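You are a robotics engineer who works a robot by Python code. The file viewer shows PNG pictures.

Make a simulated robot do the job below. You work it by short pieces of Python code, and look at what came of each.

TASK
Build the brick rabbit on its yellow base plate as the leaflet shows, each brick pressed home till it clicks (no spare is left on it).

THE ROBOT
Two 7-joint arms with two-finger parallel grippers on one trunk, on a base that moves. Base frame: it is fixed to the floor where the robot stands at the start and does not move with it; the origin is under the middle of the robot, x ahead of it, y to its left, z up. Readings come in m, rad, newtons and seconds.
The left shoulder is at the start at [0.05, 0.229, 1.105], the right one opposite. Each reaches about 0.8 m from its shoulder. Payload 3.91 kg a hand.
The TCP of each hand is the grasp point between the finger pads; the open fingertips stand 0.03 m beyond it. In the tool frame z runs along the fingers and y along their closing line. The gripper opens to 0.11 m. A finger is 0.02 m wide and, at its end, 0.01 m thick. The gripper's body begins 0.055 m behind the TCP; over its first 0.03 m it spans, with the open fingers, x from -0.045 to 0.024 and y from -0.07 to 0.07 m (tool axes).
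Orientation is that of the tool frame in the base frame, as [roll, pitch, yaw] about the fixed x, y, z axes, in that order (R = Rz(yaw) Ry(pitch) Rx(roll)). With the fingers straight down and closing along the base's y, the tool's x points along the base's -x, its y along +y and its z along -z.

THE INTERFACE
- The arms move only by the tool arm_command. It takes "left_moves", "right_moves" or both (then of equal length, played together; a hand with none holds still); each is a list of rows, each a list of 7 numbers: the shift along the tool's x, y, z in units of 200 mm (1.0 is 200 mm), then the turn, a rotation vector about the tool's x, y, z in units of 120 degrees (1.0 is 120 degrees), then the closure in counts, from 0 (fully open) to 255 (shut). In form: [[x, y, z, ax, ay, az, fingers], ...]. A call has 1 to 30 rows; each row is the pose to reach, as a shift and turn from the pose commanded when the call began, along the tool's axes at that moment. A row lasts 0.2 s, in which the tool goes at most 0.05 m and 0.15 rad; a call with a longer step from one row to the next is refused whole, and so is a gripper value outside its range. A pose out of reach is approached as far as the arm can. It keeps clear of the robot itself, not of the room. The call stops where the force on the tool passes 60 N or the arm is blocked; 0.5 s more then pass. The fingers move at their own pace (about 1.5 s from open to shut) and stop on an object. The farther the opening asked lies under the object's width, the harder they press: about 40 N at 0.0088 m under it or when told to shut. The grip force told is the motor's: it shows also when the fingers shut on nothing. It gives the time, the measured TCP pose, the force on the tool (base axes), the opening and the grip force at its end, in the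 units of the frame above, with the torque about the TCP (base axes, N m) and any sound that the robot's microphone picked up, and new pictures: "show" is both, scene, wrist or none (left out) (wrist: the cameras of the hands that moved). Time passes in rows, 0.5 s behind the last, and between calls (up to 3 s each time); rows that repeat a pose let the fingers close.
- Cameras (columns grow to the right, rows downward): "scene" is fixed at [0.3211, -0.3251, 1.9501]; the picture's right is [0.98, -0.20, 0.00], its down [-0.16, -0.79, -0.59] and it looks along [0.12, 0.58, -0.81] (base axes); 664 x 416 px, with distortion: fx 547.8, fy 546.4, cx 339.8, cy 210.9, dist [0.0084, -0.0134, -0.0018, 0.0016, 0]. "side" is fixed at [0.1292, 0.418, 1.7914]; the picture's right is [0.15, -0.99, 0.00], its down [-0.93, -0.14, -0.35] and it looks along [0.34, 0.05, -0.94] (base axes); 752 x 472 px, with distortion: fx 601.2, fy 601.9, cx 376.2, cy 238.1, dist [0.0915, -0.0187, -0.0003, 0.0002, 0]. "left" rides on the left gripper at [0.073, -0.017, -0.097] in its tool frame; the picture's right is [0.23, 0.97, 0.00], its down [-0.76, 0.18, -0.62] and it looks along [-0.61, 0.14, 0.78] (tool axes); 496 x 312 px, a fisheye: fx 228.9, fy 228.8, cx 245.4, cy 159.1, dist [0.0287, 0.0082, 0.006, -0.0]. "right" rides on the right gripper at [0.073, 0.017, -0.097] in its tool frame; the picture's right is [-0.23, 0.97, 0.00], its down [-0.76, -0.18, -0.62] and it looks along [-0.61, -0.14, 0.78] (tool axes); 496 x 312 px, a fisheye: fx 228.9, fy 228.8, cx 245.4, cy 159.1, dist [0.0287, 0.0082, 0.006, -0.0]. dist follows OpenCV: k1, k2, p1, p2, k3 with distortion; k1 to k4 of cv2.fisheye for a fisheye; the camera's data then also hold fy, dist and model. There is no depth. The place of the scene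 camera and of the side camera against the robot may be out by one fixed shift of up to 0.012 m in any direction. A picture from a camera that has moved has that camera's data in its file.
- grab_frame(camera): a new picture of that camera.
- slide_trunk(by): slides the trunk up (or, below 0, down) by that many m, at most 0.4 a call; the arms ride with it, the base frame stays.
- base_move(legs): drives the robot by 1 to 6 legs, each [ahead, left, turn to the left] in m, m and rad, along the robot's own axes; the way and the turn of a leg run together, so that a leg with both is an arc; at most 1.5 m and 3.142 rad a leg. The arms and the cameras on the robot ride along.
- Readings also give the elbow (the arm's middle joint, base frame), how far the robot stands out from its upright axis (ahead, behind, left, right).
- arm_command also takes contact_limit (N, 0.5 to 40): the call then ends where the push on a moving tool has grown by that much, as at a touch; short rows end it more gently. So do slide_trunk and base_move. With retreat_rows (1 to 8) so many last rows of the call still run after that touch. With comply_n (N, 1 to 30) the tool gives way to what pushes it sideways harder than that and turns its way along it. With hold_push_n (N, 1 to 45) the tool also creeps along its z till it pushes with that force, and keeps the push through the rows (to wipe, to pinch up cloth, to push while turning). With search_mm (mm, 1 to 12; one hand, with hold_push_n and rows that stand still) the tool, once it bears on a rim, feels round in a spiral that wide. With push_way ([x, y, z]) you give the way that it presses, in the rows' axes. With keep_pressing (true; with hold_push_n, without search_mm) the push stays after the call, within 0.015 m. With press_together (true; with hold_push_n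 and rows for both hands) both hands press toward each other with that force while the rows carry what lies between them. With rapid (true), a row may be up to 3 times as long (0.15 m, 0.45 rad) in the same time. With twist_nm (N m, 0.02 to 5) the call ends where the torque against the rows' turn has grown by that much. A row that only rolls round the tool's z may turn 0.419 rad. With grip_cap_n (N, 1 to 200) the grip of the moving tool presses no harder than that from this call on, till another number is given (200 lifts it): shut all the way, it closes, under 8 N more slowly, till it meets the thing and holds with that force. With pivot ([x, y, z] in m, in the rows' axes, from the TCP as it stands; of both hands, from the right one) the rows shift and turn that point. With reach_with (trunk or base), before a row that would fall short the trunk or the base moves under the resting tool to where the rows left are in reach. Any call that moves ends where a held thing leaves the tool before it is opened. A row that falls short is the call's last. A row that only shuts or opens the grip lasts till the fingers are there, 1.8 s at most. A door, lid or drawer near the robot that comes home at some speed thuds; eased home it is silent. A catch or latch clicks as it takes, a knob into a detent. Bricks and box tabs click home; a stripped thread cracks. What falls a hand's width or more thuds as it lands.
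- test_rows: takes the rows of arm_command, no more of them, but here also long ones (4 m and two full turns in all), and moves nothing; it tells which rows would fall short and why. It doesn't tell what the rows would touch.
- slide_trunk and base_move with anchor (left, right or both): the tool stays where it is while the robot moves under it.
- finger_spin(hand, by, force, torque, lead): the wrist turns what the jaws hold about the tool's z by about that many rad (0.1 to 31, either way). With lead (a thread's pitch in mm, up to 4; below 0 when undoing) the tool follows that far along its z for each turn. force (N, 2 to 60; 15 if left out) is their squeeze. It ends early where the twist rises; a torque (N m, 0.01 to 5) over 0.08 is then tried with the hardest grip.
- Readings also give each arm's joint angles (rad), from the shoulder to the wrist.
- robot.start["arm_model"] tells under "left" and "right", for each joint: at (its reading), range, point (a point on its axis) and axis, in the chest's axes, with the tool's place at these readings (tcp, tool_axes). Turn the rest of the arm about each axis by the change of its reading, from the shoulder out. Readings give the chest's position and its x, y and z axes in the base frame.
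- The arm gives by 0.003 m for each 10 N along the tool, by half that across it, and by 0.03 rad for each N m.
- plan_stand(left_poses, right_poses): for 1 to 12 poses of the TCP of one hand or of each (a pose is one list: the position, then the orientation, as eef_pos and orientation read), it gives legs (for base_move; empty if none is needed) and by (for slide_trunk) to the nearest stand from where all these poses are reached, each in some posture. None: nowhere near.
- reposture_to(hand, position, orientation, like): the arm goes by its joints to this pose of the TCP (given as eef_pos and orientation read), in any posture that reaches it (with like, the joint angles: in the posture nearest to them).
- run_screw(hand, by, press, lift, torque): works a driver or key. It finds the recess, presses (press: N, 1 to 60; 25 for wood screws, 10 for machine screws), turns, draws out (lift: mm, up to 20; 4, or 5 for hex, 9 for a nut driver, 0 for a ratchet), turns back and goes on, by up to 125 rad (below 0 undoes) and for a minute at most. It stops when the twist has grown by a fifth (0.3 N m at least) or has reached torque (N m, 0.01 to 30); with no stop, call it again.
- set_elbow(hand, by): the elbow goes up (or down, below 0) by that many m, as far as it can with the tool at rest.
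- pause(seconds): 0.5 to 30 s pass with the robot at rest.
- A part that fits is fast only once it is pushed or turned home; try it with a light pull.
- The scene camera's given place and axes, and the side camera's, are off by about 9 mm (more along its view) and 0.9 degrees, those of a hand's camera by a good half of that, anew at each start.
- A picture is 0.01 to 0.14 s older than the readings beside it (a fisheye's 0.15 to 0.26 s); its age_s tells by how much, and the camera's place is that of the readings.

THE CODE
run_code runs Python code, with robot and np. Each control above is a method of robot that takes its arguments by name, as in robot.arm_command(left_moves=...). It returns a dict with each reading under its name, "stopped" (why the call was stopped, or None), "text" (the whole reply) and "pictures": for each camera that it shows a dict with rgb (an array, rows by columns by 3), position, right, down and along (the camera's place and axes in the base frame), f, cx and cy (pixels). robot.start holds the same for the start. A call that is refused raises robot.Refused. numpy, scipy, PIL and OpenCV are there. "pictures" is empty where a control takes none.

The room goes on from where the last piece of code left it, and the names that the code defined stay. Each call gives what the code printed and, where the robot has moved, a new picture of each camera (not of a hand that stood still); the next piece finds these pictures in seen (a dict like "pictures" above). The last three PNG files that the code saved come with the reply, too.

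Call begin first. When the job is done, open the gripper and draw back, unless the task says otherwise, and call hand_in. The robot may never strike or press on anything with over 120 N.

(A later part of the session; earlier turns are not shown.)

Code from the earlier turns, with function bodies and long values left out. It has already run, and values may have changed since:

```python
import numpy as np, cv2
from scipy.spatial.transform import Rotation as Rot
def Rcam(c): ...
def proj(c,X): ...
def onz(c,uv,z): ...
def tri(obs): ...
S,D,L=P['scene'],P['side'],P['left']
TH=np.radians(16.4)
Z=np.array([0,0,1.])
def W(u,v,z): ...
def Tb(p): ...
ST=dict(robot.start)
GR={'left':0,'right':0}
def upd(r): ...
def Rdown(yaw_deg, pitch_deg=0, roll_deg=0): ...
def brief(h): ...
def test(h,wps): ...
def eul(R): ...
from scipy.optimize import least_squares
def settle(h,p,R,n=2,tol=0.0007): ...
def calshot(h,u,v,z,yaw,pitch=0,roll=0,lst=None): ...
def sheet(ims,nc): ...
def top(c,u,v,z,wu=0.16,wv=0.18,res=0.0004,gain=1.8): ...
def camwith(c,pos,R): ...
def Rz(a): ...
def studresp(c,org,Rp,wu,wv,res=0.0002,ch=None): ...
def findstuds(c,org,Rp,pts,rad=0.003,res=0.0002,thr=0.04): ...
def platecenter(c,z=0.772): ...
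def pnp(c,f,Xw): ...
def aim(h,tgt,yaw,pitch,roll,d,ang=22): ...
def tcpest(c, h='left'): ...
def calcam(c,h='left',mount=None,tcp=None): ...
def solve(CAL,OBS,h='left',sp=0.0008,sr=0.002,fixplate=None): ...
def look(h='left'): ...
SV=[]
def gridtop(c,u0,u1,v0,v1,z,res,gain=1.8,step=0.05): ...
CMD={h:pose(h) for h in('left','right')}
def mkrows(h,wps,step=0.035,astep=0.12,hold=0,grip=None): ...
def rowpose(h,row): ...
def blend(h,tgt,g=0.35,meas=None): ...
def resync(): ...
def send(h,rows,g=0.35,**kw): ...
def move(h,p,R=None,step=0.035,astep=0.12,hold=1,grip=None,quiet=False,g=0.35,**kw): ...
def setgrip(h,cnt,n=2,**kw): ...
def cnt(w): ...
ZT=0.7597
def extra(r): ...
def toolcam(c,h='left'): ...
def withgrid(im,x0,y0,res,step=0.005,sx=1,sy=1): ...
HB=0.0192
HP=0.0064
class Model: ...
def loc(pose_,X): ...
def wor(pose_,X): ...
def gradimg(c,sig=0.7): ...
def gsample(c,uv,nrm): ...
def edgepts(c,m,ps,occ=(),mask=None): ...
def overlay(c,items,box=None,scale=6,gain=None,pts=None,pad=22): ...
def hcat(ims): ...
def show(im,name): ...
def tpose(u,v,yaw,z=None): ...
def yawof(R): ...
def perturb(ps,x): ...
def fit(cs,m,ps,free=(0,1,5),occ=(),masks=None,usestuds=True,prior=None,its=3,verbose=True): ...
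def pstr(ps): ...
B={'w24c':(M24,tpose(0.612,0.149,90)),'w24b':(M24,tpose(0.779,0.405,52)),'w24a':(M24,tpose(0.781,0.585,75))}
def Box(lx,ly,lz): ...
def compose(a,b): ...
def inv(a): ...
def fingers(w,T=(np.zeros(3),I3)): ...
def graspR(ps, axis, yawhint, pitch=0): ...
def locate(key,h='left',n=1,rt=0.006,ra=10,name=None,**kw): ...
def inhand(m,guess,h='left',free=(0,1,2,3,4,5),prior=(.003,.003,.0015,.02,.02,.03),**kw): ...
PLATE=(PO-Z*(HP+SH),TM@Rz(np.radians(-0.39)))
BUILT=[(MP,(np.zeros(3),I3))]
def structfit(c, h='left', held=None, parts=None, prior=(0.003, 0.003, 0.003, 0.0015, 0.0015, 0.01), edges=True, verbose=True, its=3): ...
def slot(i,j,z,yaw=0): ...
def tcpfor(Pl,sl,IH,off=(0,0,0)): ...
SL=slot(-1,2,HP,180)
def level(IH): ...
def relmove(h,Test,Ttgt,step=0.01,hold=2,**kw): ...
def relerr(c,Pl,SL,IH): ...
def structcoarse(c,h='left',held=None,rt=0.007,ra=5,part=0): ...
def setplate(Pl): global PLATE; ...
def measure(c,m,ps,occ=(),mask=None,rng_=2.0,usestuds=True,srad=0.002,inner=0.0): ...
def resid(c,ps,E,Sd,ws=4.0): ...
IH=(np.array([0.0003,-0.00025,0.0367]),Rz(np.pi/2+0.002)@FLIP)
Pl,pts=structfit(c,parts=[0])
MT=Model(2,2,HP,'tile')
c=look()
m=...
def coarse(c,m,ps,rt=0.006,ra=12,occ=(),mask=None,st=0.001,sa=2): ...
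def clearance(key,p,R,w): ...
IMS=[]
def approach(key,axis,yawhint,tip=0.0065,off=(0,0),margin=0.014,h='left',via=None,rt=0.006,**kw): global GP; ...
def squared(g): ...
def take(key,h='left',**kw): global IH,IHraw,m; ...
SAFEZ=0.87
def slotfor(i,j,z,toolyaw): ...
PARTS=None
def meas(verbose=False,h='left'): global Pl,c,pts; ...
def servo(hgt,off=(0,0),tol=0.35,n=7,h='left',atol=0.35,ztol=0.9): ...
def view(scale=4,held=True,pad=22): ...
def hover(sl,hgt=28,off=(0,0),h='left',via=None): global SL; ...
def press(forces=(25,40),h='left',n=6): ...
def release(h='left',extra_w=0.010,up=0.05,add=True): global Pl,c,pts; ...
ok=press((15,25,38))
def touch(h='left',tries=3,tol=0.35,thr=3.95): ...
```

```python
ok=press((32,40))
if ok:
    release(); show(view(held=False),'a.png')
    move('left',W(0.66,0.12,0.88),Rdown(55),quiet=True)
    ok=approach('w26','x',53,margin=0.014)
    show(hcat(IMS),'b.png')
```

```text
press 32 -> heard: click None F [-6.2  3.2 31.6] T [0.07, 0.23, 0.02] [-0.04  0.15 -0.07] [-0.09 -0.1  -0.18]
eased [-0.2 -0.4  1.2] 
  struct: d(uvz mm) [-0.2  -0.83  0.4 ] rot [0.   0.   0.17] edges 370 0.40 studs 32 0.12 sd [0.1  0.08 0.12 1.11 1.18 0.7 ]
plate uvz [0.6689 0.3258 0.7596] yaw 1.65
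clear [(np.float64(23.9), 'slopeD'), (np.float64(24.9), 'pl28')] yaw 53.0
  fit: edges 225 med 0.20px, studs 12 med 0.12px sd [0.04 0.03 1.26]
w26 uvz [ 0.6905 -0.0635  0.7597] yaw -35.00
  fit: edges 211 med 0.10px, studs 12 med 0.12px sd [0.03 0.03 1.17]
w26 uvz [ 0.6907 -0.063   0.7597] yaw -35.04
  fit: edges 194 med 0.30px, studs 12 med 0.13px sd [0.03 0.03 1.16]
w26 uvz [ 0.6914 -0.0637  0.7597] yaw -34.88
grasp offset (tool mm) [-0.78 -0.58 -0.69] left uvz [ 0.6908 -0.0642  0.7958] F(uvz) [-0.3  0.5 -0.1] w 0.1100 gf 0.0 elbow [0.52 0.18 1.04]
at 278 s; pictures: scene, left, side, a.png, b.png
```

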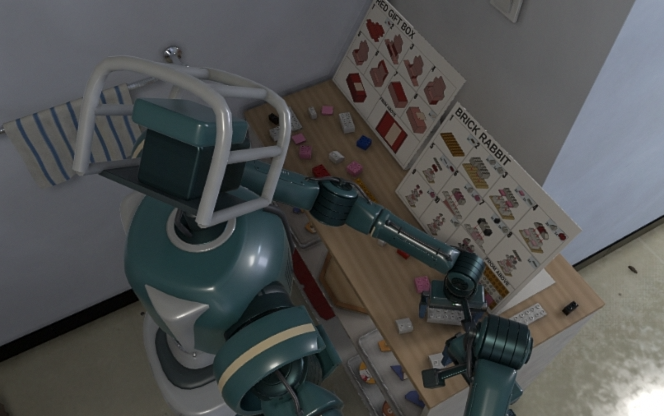

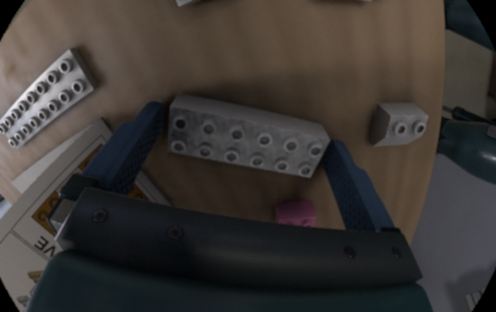

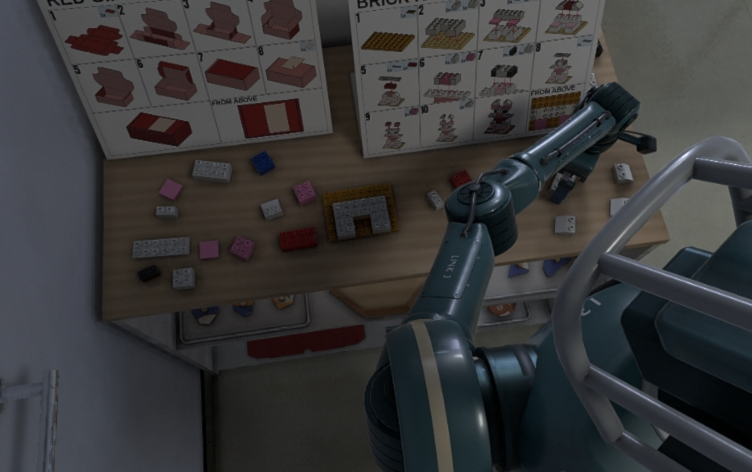

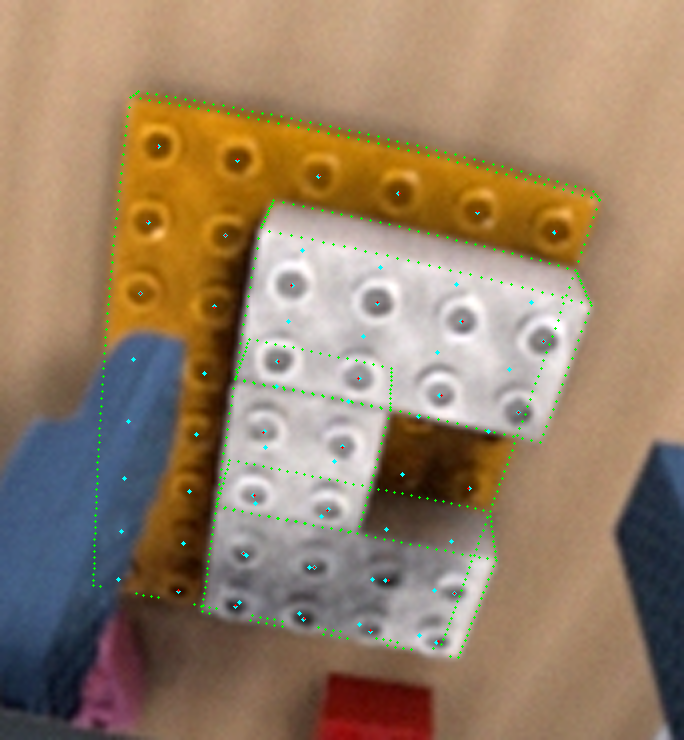

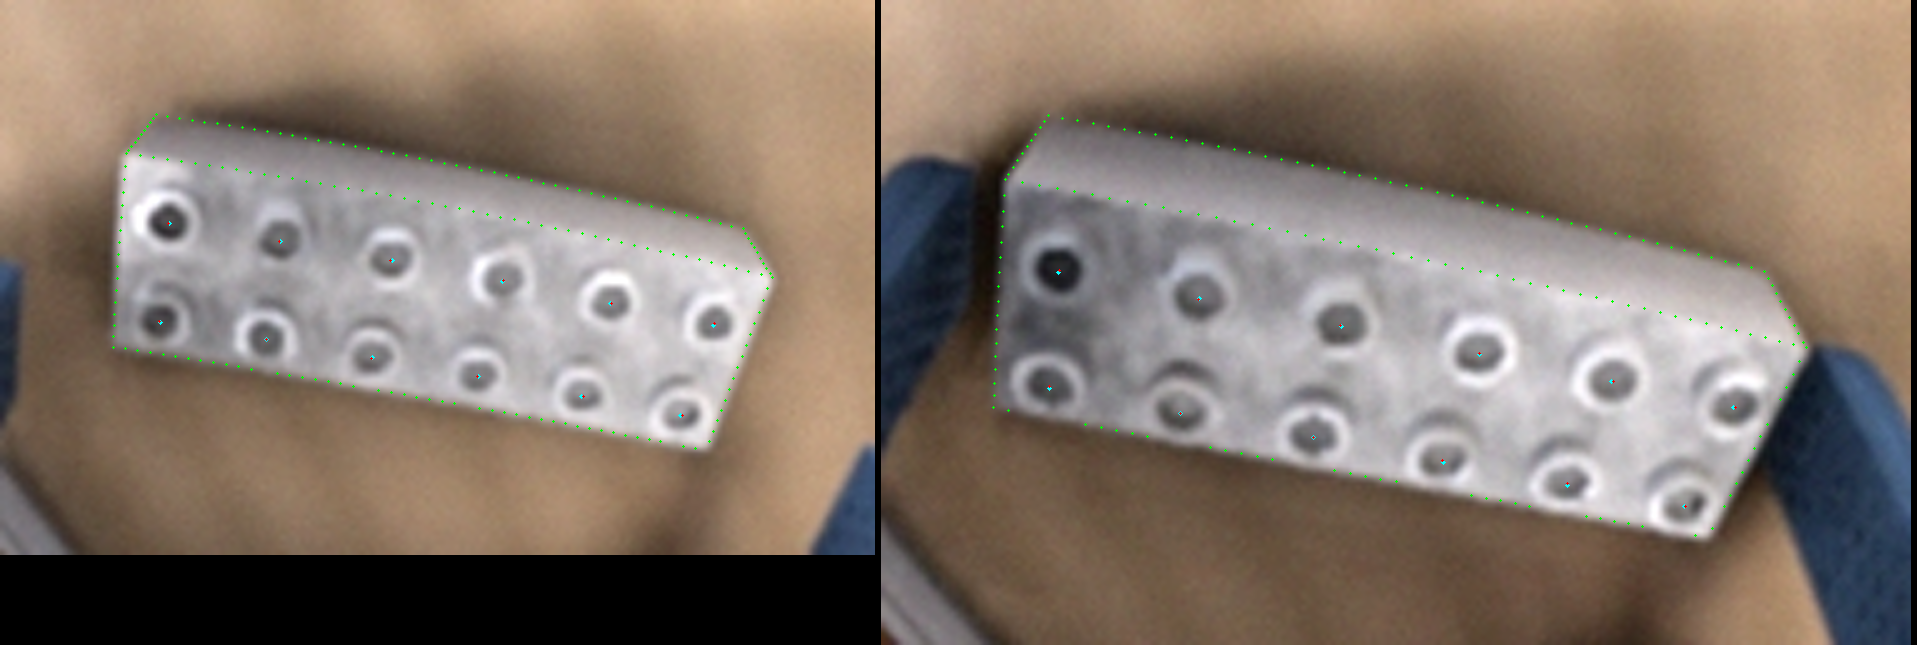

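```python
CORNER=[c]
take('w26'); show(IMS[-1],'a.png')
Z1=HP+HB
if hover(slotfor(0,0,Z1,0),20):
    servo(12,tol=0.6); servo(6.3,atol=0.25); touch()
    show(view(),'b.png')
```

```text
left uvz [ 0.6908 -0.0642  0.7957] F(uvz) [ 0.6 -0.6  0.8] w 0.0943 gf 39.7 elbow [0.52 0.18 1.04] 
expected [-0.84  0.   35.81]
  fit: edges 157 med 0.10px, studs 12 med 0.08px sd [0.06 0.08 0.11 2.47 2.88 1.8 ]
in hand: pos mm [-0.76 -0.29 35.69] rot vs guess (tool, deg) [ 0.09 -0.32  0.09] w 0.0943
  struct: d(uvz mm) [0.08 0.71 0.57] rot [ 0.12 -0.01  0.09] edges 271 0.47 studs 12 0.18 sd [0.1  0.09 0.15 1.3  1.37 1.1 ]
hover [ 0.6  -0.6  20.77] [ 0.03  0.04 -0.2 ]
   servo 3 [-0.07  0.35 12.41] [ 0.07  0.04 -0.14] True
   servo 2 [0.13 0.19 5.99] [ 0.05 -0.03 -0.23] True
touch [0.2  0.28 3.41] [0.03 0.   0.01] F [ 0.9 -0.3  0.2] True
at 296 s; pictures: scene, left, side, a.png, b.png
```

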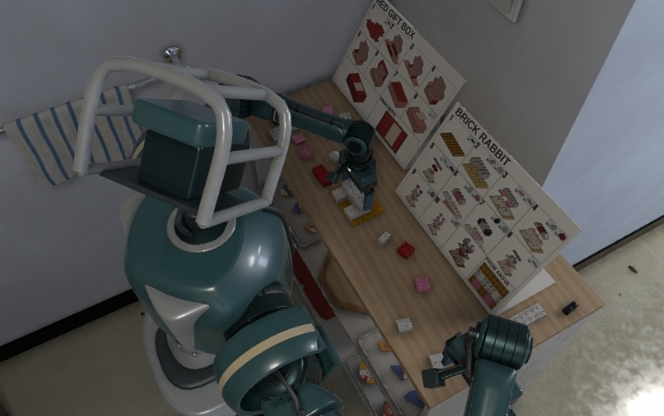

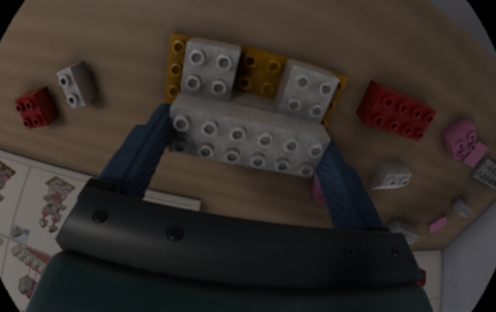

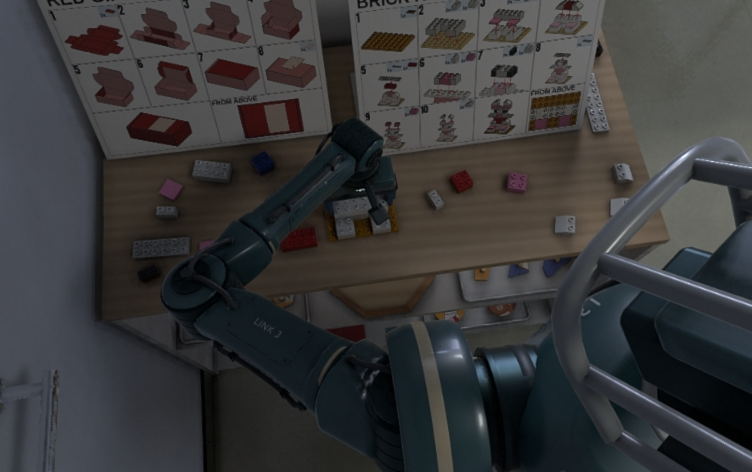

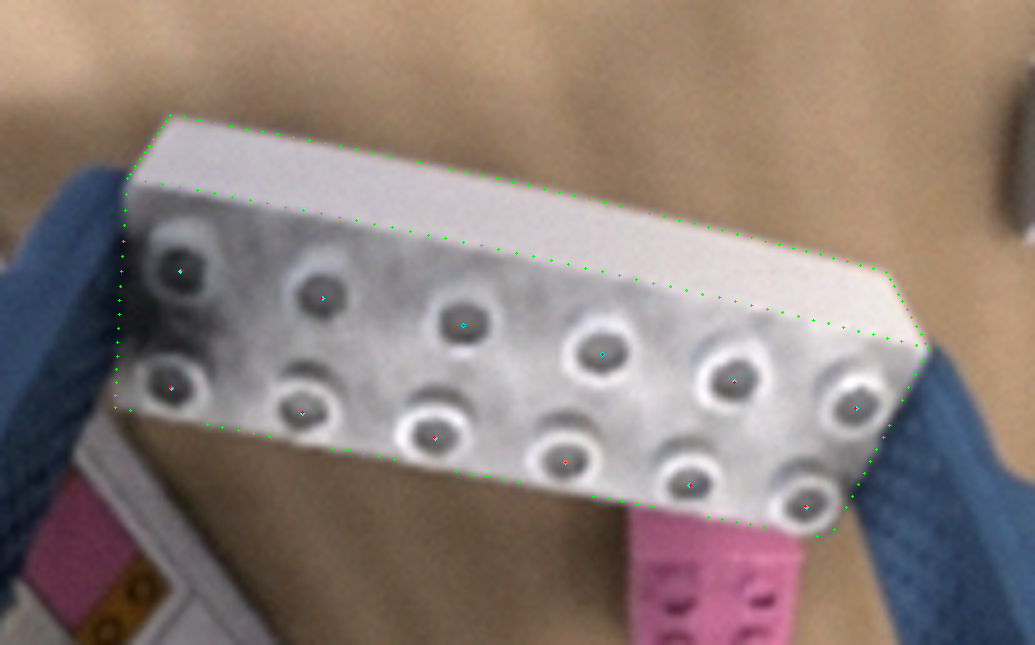

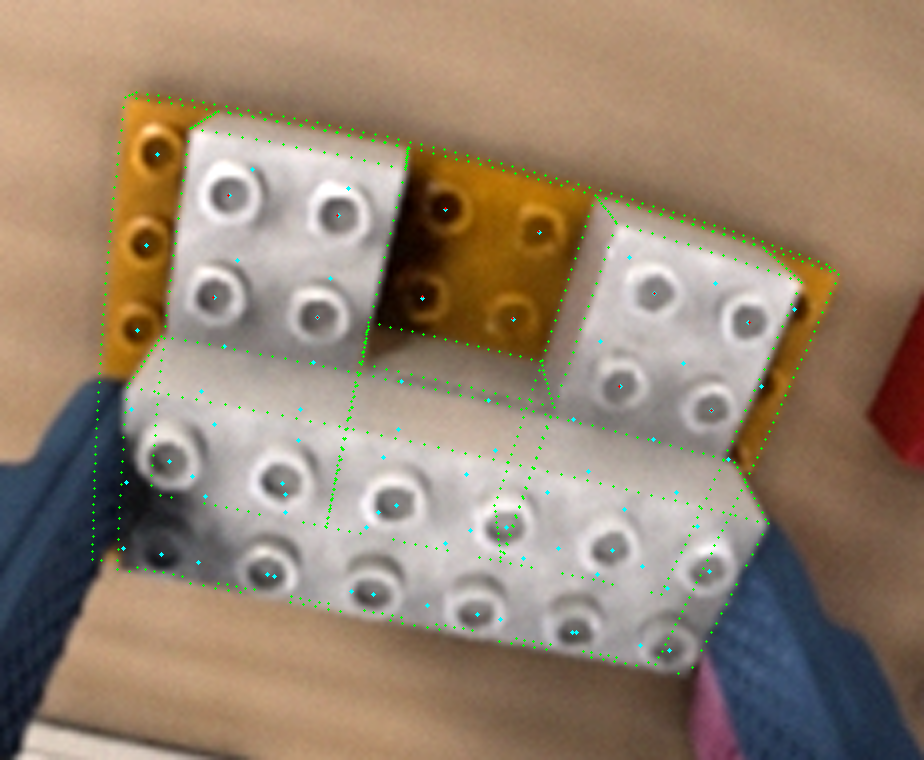

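```python
ok=press((38,45))
if ok:
    release(); show(view(held=False),'a.png')
```

```text
press 38 -> heard: click None F [-8.6  3.  35.6] T [-0.01, 0.38, -0.02] [ 0.24  0.29 -0.27] [ 0.22 -0.08  0.04]
eased [ 1.4 -0.5  1.5] 
  struct: d(uvz mm) [-0.06 -0.18  0.98] rot [ 0.14  0.12 -0.25] edges 500 0.40 studs 27 0.11 sd [0.1  0.09 0.1  1.08 1.08 0.79]
plate uvz [0.6689 0.3263 0.7596] yaw 1.50
at 302 s; pictures: scene, left, side, a.png
```

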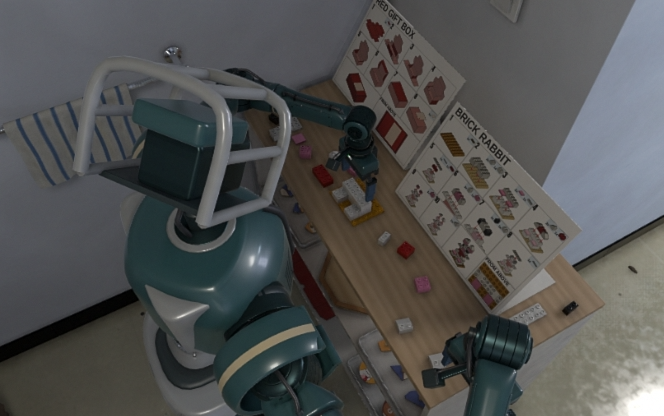

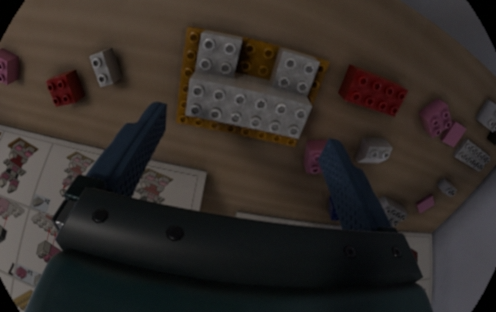

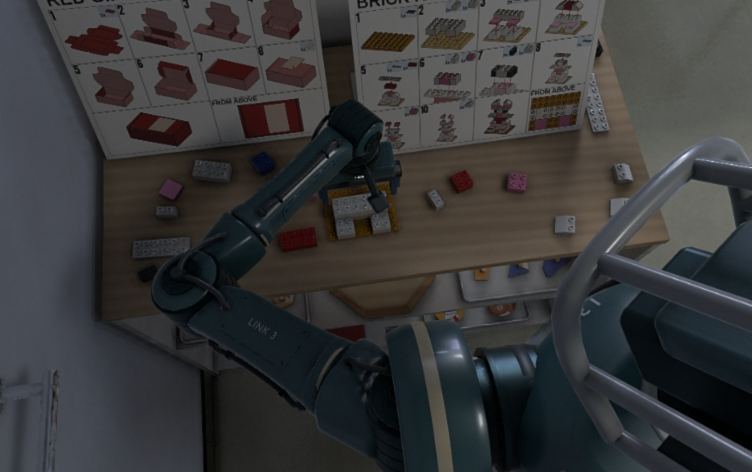

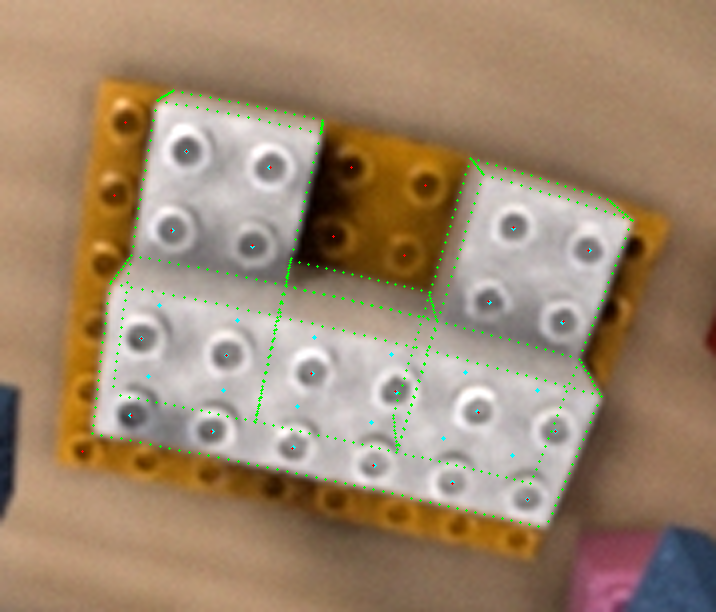

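```python
if approach('tileB','x',89,tip=0.0012,margin=0.012,via=(W(0.66,0.45,0.88),Rdown(45))):
    take('tileB')
show(hcat(IMS),'a.png')
```

```text
clear [(np.float64(16.4), 'w22B'), (np.float64(23.8), 'pl26')] yaw 89.0
  fit: edges 81 med 0.10px, studs 0 med 0.00px sd [0.08 0.12 7.53]
tileB uvz [0.6333 0.604  0.7597] yaw -0.82
  fit: edges 81 med 0.10px, studs 0 med 0.00px sd [0.08 0.12 7.42]
tileB uvz [0.6331 0.6022 0.7597] yaw -1.19
  fit: edges 100 med 0.21px, studs 0 med 0.00px sd [0.08 0.11 6.97]
tileB uvz [0.6328 0.6017 0.7597] yaw -1.55
grasp offset (tool mm) [-0.12 -0.03 -0.59] left uvz [0.633  0.6011 0.7901] F(uvz) [-1.1  0.   1.8] w 0.0436 gf 0.2 elbow [0.36 0.61 1.1 ]
left uvz [0.633  0.601  0.7902] F(uvz) [-0.7  0.  -0.2] w 0.0307 gf 40.4 elbow [0.36 0.61 1.1 ] 
expected [-0.08  0.   30.61]
  fit: edges 56 med 0.10px, studs 0 med 0.00px sd [0.22 0.29 0.52 3.94 7.64 6.48]
in hand: pos mm [-0.1  -0.18 30.75] rot vs guess (tool, deg) [-0.03  0.01  0.05] w 0.0307
at 314 s; pictures: scene, left, side, a.png
```

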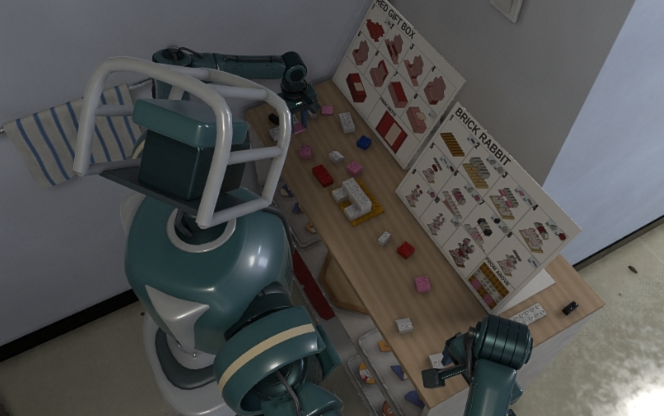

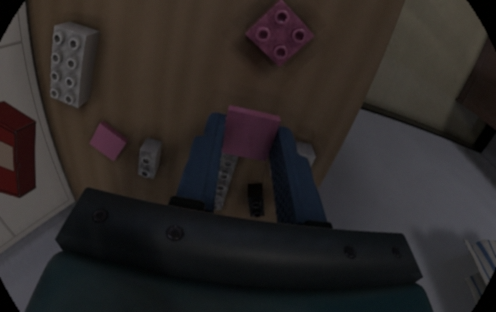

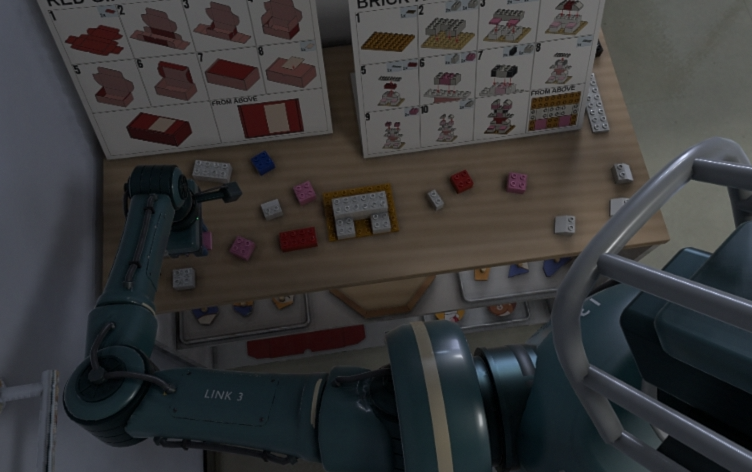

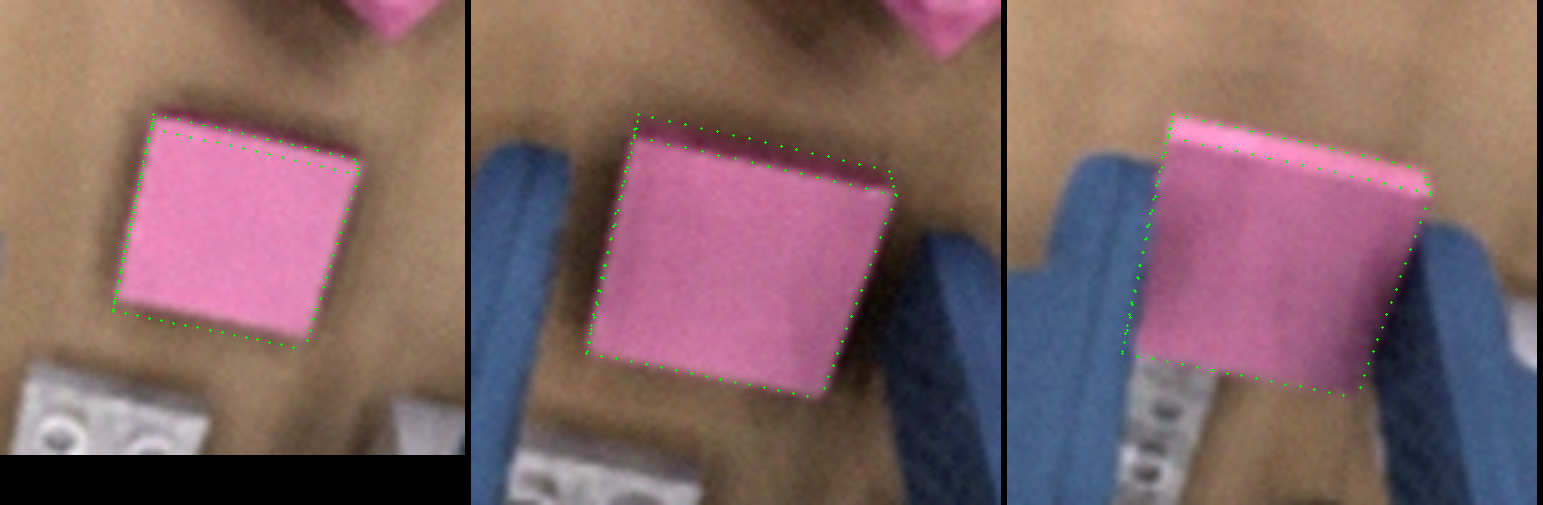

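```python
def finish(forces,thr=3.95,name='b.png',**kw):
    e=touch(thr=thr)
    if e[2]<thr and np.abs(e[:2]).max()<0.8:
        if press(forces): release(**kw); show(view(held=False),name); return True
    show(view(),name); return False
move('left',W(0.66,0.52,0.87),Rdown(60),quiet=True)
if hover(slotfor(-2,2,Z1,0),28,(-1.5,0)):
    servo(25,(-1.5,0),tol=0.6); servo(6.5,(-1.0,0),tol=0.6); servo(6.3,(-0.1,0)); finish((16,25))
```

```text
struct: d(uvz mm) [-0.95 -0.91  0.14] rot [ 0.04  0.03 -0.08] edges 286 0.29 studs 12 0.08 sd [0.12 0.1  0.12 1.22 1.35 1.23]
hover [ 0.29  1.23 28.34] [-0.07 -0.01  0.29]
   servo 1 [-1.9   0.05 24.61] [-0.16 -0.03  0.23] True
   servo 4 [-0.44 -0.36  5.86] [ 0.24 -0.22  0.19] True
   servo 1 [-0.44 -0.3   5.8 ] [ 0.23 -0.22  0.18] True
touch [-0.11 -0.19  3.49] [ 0.23 -0.2   0.14] F [-0.7 -0.3 -0.2] True 
press 16 -> heard: click None F [-0.9  1.  16.9] T [-0.05, 0.13, 0.0] [ 0.49  0.23 -0.69] [-0.09 -0.18 -0.25]
eased [-0.5 -0.1  2.5] 
  struct: d(uvz mm) [-0.56  0.46  0.29] rot [0.04 0.   0.24] edges 339 0.30 studs 15 0.07 sd [0.13 0.12 0.13 1.22 1.33 1.19]
plate uvz [0.6674 0.3259 0.7596] yaw 1.66
at 338 s; pictures: scene, left, side, b.png
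```

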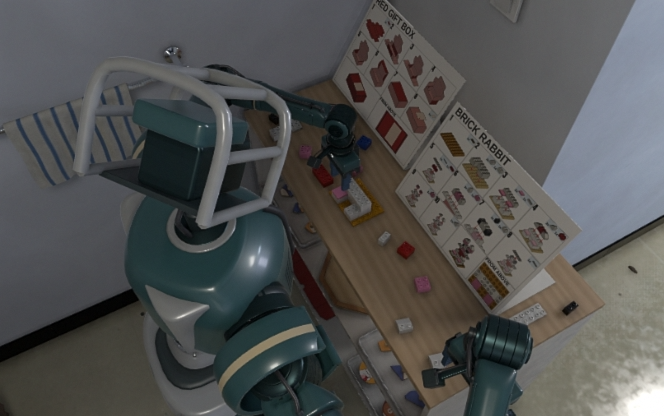

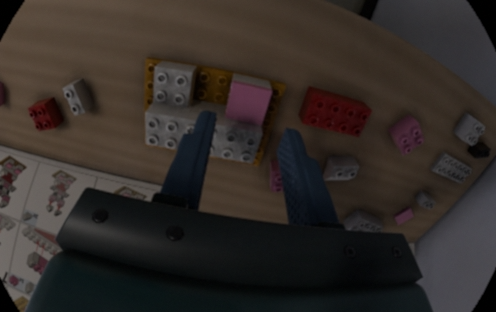

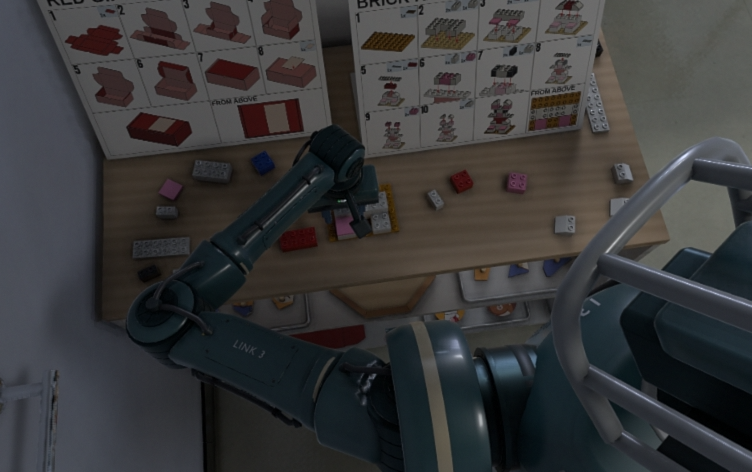

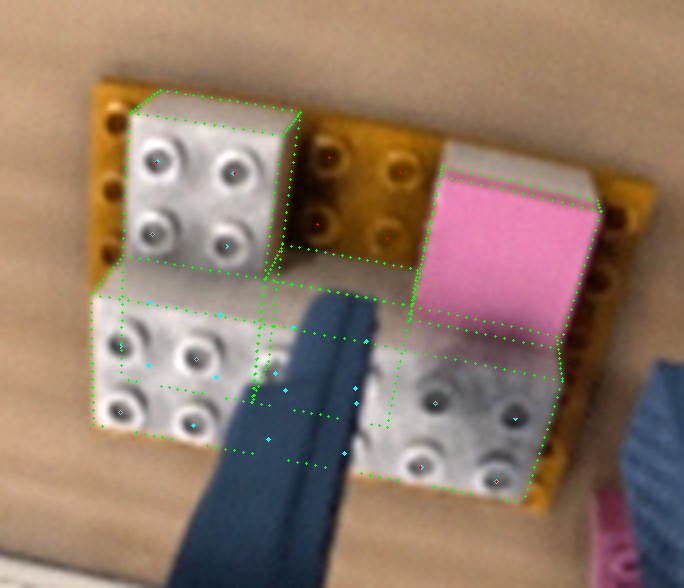

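```python
cs=SV[-1]
for z in (0,0.08): print('baseboard',z,Tb(onz(cs,[(370,70),(470,81)],z)))
print('table end',Tb(onz(cs,[(150,186),(310,184)],ZT)))
# correct the fixed cameras with known brick positions
def fixcam(c,pairs):
    Xw=np.array([p for p,_ in pairs]);uv=np.array([q for _,q in pairs],float);R0=Rcam(c)
    f=lambda x: np.r_[(proj(camwith(c,c['position']+x[:3],Rot.from_rotvec(x[3:]).as_matrix()@R0),Xw)-uv).ravel(),x[:3]/0.01,x[3:]/0.012]
    s=least_squares(f,np.zeros(6),x_scale=.01); print(s.x.round(4),np.abs(s.fun[:-6]).max().round(2))
    return camwith(c,c['position']+s.x[:3],Rot.from_rotvec(s.x[3:]).as_matrix()@R0)
zt=ZT+HB
kn=[W(0.7838,0.5871,zt),W(0.5824,0.6458,zt),W(0.6908,-0.063,zt),W(0.6125,0.149,zt),W(0.6328,0.602,ZT+HP),W(0.68,0.034,zt)]
D2=fixcam(D,list(zip(kn,[(211.5,169.5),(183,277.5),(569,170),(461.5,224.5),(209,249),(517,181.5)])))
S2=fixcam(S,list(zip([kn[i] for i in(0,2,3,5)],[(346.5,121),(448.5,314),(372,257),(422.5,282.5)])))
X,e=tri([(S2,(188,67)),(D2,(52,371))]);print('rail end',Tb(X),e)
m,ps=B['tileA']
for ax,yh in (('y',56),('x',-34)): print(ax,clearance('tileA',ps[0],Rdown(graspR(ps,ax,yh)),0.044))
pg=ps[0]+Z*0.031
print(test('left',[(pg+Z*0.07,Rdown(56)),(pg,Rdown(56))]))
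print(robot.plan_stand(left_poses=[[float(x) for x in p]+eul(Rdown(56)) for p in (pg+Z*0.07,pg)])['text'])
```

```text
baseboard 0 [[ 0.0759  0.8086 -0.    ]
 [-0.6588  0.782   0.    ]]
baseboard 0.08 [[ 0.1228  0.7882  0.08  ]
 [-0.5529  0.7637  0.08  ]]
table end [[0.8126 0.785  0.7597]
 [0.5712 0.7865 0.7597]]
[ 0.0028 -0.006  -0.0065 -0.0016  0.0029 -0.003 ] 0.86
[-0.     -0.0075 -0.0059 -0.014   0.001  -0.0114] 1.05
rail end [0.4031 0.7325 1.024 ] [0.0003179949664166786, 0.00031799496641673585]
y [(np.float64(0.0), 'w12A'), (np.float64(16.2), 'w24a')]
x [(np.float64(13.6), 'w12A'), (np.float64(32.0), 'w24a')]
left hand would fall short: row 4 (row 4: the arm is stretched; short by 0.034 m and 0.0 rad; the last pose is in reach with the trunk moved by -0.05 m; with reach_with the robot looks for a place from which the rows are in reach)
legs: [[0.0, 0.15, 0.0], [0.0, 0.0, -0.262]]
by: -0.1
at 338 s; pictures: scene, side
```

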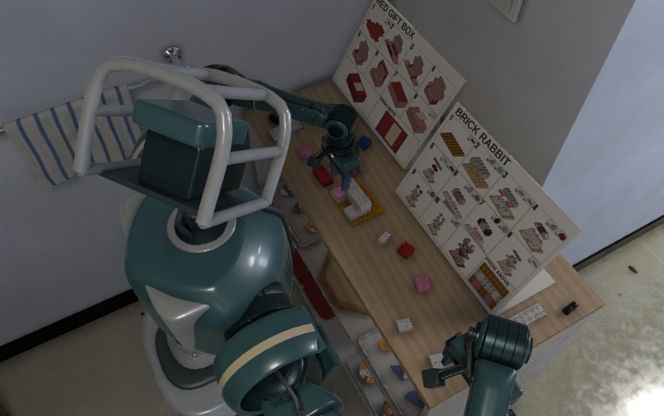

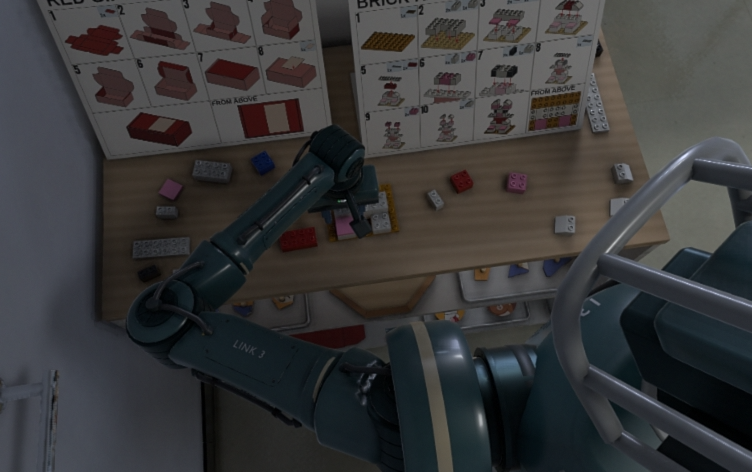

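```python
def base(ahead,left,turn=0):
    r=upd(robot.base_move(legs=[[ahead,left,turn]])); print('base',r['stopped'],extra(r),Tb(list(ST['robot x, y, heading'][:2])+[0])[:2],np.degrees(ST['robot x, y, heading'][2]-TH).round(1)); resync()
def trunk(by):
    r=upd(robot.slide_trunk(by=by)); print('trunk',r['stopped'],extra(r),ST['chest position'][2]); resync()
move('left',W(0.70,0.38,0.94),Rdown(0),quiet=True)
trunk(-0.05); base(0,0.05); print(brief('left'))
move('left',W(0.745,0.52,0.87),Rdown(-20))
SAFEZ=0.86
if approach('tileA','x',-34,tip=0.0012,margin=0.014,inner=1.0):
    take('tileA')
show(hcat(IMS),'a.png')
```

```text
trunk None  1.1239
base None  [0.2233 0.1374] -0.6
left uvz [0.6991 0.4305 0.8892] F(uvz) [-0.2  1.5  0.6] w 0.0426 gf 0.0 elbow [0.46 0.61 1.05]
left uvz [0.7477 0.5207 0.8713] F(uvz) [ 0.3 -0.4 -0.3] w 0.0426 gf 0.0 elbow [0.46 0.61 1.05] err 3.1mm 0.19deg stopped: None 
clear [(np.float64(13.5), 'w12A'), (np.float64(32.0), 'w24a')] yaw -34.3
Traceback (most recent call last):
  File "code45", line 10, in <module>
    if approach('tileA','x',-34,tip=0.0012,margin=0.014,inner=1.0):
       ~~~~~~~~^^^^^^^^^^^^^^^^^^^^^^^^^^^^^^^^^^^^^^^^^^^^^^^^^^^
  File "code35", line 33, in approach
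    c,im1=locate(key,h,rt=rt,**kw); p,R=gp()
          ~~~~~~^^^^^^^^^^^^^^^^^^
  File "code22", line 25, in locate
    ps,Ms=fit(c,m,ps,occ=occ,masks=[BMASK[h]],**kw); B[key]=(m,ps); print(key,pstr(ps))
          ~~~^^^^^^^^^^^^^^^^^^^^^^^^^^^^^^^^^^^^^^
TypeError: fit() got an unexpected keyword argument 'inner'
at 346 s; pictures: scene, right, left, side
```

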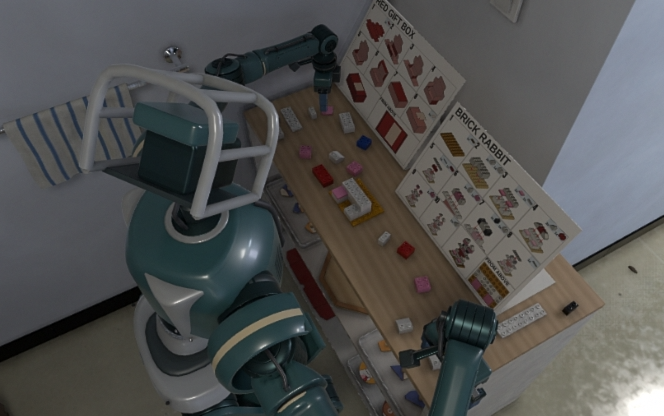

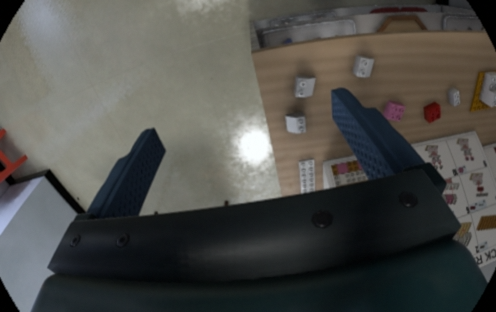

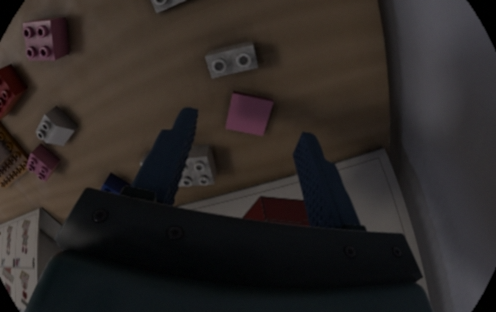

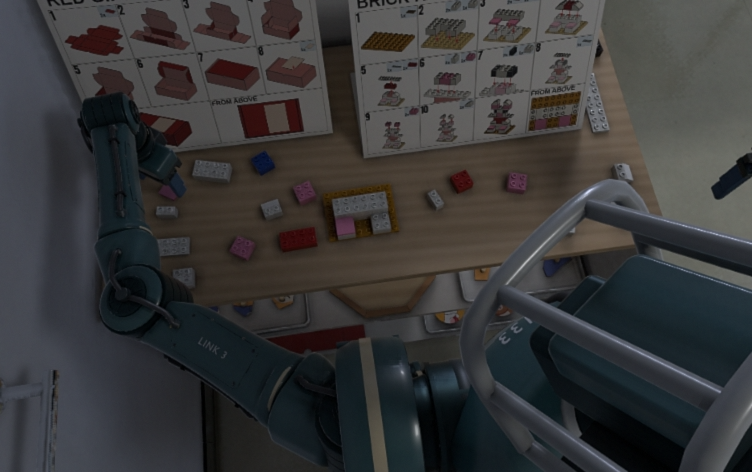

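```python
_measure=measure
def measure(c,m,ps,occ=(),mask=None,**kw):
    return _measure(c,m,ps,occ,mask,inner=getattr(m,'inner',0.0),**kw)
MT.inner=1.0
_coarse=coarse
def coarse(c,m,ps,rt=0.006,ra=12,occ=(),mask=None,st=0.001,sa=2):
    P,uv,nr,Sil=edgepts(c,m,ps,occ,mask); best=(-1,None); wt=np.where(Sil,1,max(0.15,getattr(m,'inner',0))); wt=wt/wt.sum()
    g=np.arange(-rt,rt+1e-9,st); sh=np.array([[a,b,0] for a in g for b in g])
    for a in np.arange(-ra,ra+1e-9,sa):
        Ra=Rz(np.radians(a)); X=wor(ps,(P@Ra.T)[None]+sh[:,None])
        s=np.sqrt(gsample(c,proj(c,X),np.broadcast_to(nr,X.shape[:-1]+(2,))))@wt
        k=s.argmax()
        if s[k]>best[0]: best=(s[k],np.r_[sh[k],0,0,np.radians(a)])
    return perturb(ps,best[1])
if approach('tileA','x',-34,tip=0.0012,margin=0.014):
    take('tileA')
show(hcat(IMS),'a.png')
```

```text
clear [(np.float64(13.5), 'w12A'), (np.float64(32.0), 'w24a')] yaw -34.3
  fit: edges 159 med 0.11px, studs 0 med 0.00px sd [0.07 0.07 5.89]
tileA uvz [0.7588 0.6646 0.7597] yaw 56.31
  fit: edges 158 med 0.20px, studs 0 med 0.00px sd [0.07 0.07 5.42]
tileA uvz [0.7592 0.6646 0.7597] yaw 56.06
  fit: edges 158 med 0.21px, studs 0 med 0.00px sd [0.06 0.07 4.96]
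tileA uvz [0.7605 0.6644 0.7597] yaw 55.90
grasp offset (tool mm) [0.08 0.96 0.37] left uvz [0.7603 0.6645 0.7908] F(uvz) [-0.1 -0.8 -0.7] w 0.0456 gf 0.1 elbow [0.47 0.59 1.04]
left uvz [0.7586 0.6639 0.7913] F(uvz) [ 0.3  0.6 -0.6] w 0.0307 gf 40.1 elbow [0.47 0.59 1.04] 
expected [ 0.13  0.   31.57]
  fit: edges 80 med 0.21px, studs 0 med 0.00px sd [0.28 0.35 0.6  3.91 7.68 6.95]
in hand: pos mm [-0.72  0.26 32.06] rot vs guess (tool, deg) [-0.02  0.    0.08] w 0.0307
at 355 s; pictures: scene, left, side, a.png
```

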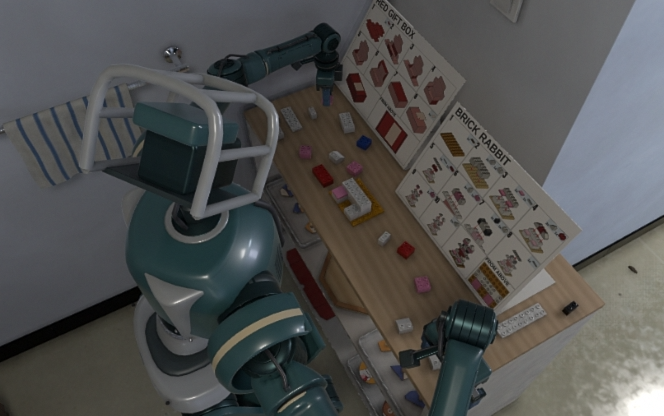

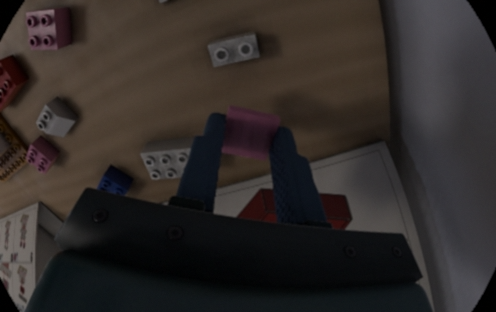

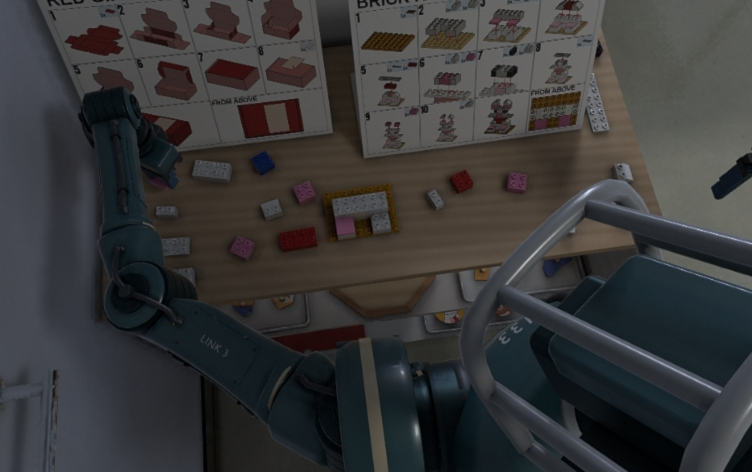

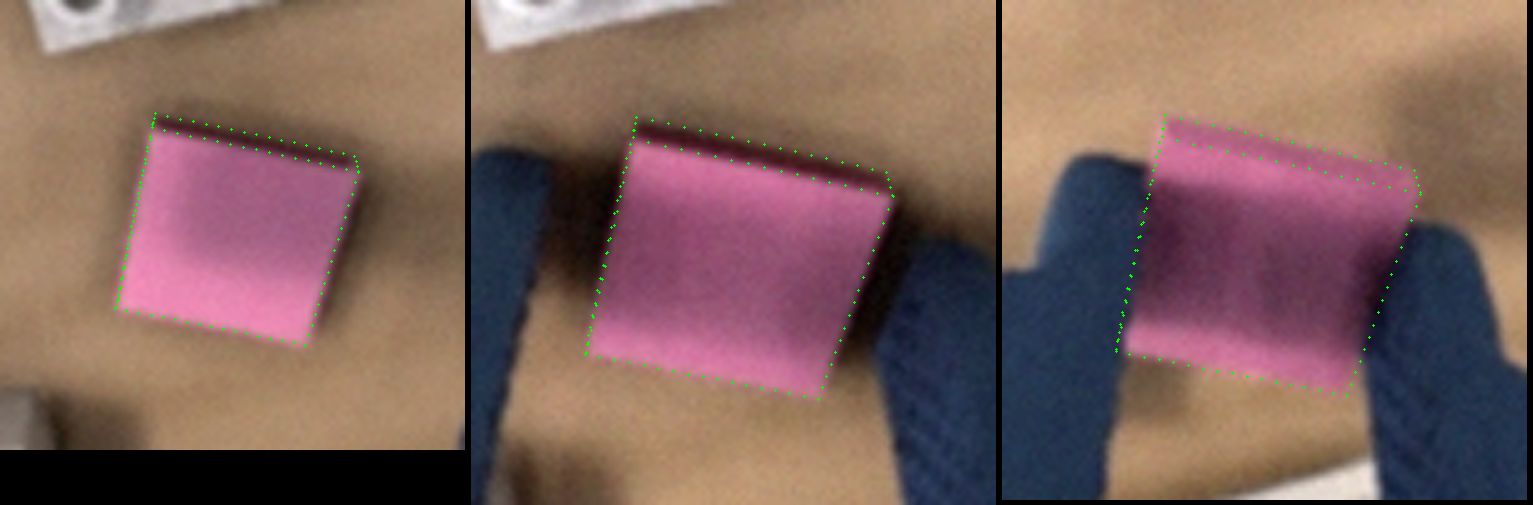

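```python
def remeasure(h='left',prior=(.002,.001,.0006,.004,.006,.006)):
    global IH
    raw,_,im=inhand(m,IH,h,prior=prior); IH=level(raw); IH[0][1]*=0.4; return im
SAFEZ=0.87
move('left',W(0.745,0.52,0.87),Rdown(-20),quiet=True)
IH=(np.array([-0.0003,0,0.0315]),IH[1])
if hover(slotfor(-2,-2,Z1,0),28,(-1.5,0)):
    show(remeasure(),'a.png')
    servo(25,(-1.5,0),tol=0.6); servo(6.5,(-1.0,0),tol=0.6); servo(6.3,(-0.1,0)); finish((16,25))
```

```text
struct: d(uvz mm) [ 0.37 -0.02  0.54] rot [ 0.03  0.03 -0.13] edges 246 0.23 studs 4 0.18 sd [0.14 0.13 0.18 1.38 1.4  1.42]
hover [-0.78  0.47 25.85] [ 0.   -0.1   0.15]
  fit: edges 67 med 0.29px, studs 0 med 0.00px sd [0.26 0.26 0.46 3.92 5.82 5.34]
in hand: pos mm [-0.44  0.07 31.8 ] rot vs guess (tool, deg) [ 0.03  0.03 -0.06] w 0.0307
   servo 2 [-1.44  0.08 25.28] [-0.02 -0.06  0.24] True
   servo 1 [-0.86 -0.36  6.17] [-0.06 -0.08  0.14] True
   servo 5 [ 0.16 -0.18  6.48] [-0.04 -0.04  0.09] True
touch [-0.64 -0.19  3.64] [-0.04 -0.05  0.1 ] F [-0.1  0.6  0.2] True 
press 16 ->  None F [-4.2  2.3 14.5] T [0.08, 0.03, 0.02] [-0.48 -0.13  3.42] [-0.02 -0.44  0.11]
press 25 ->  None F [-5.6  4.  23.3] T [0.03, 0.08, 0.06] [-0.48 -0.16  3.44] [-0.03 -0.49  0.06]
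at 379 s; pictures: scene, left, side, a.png, b.png
```

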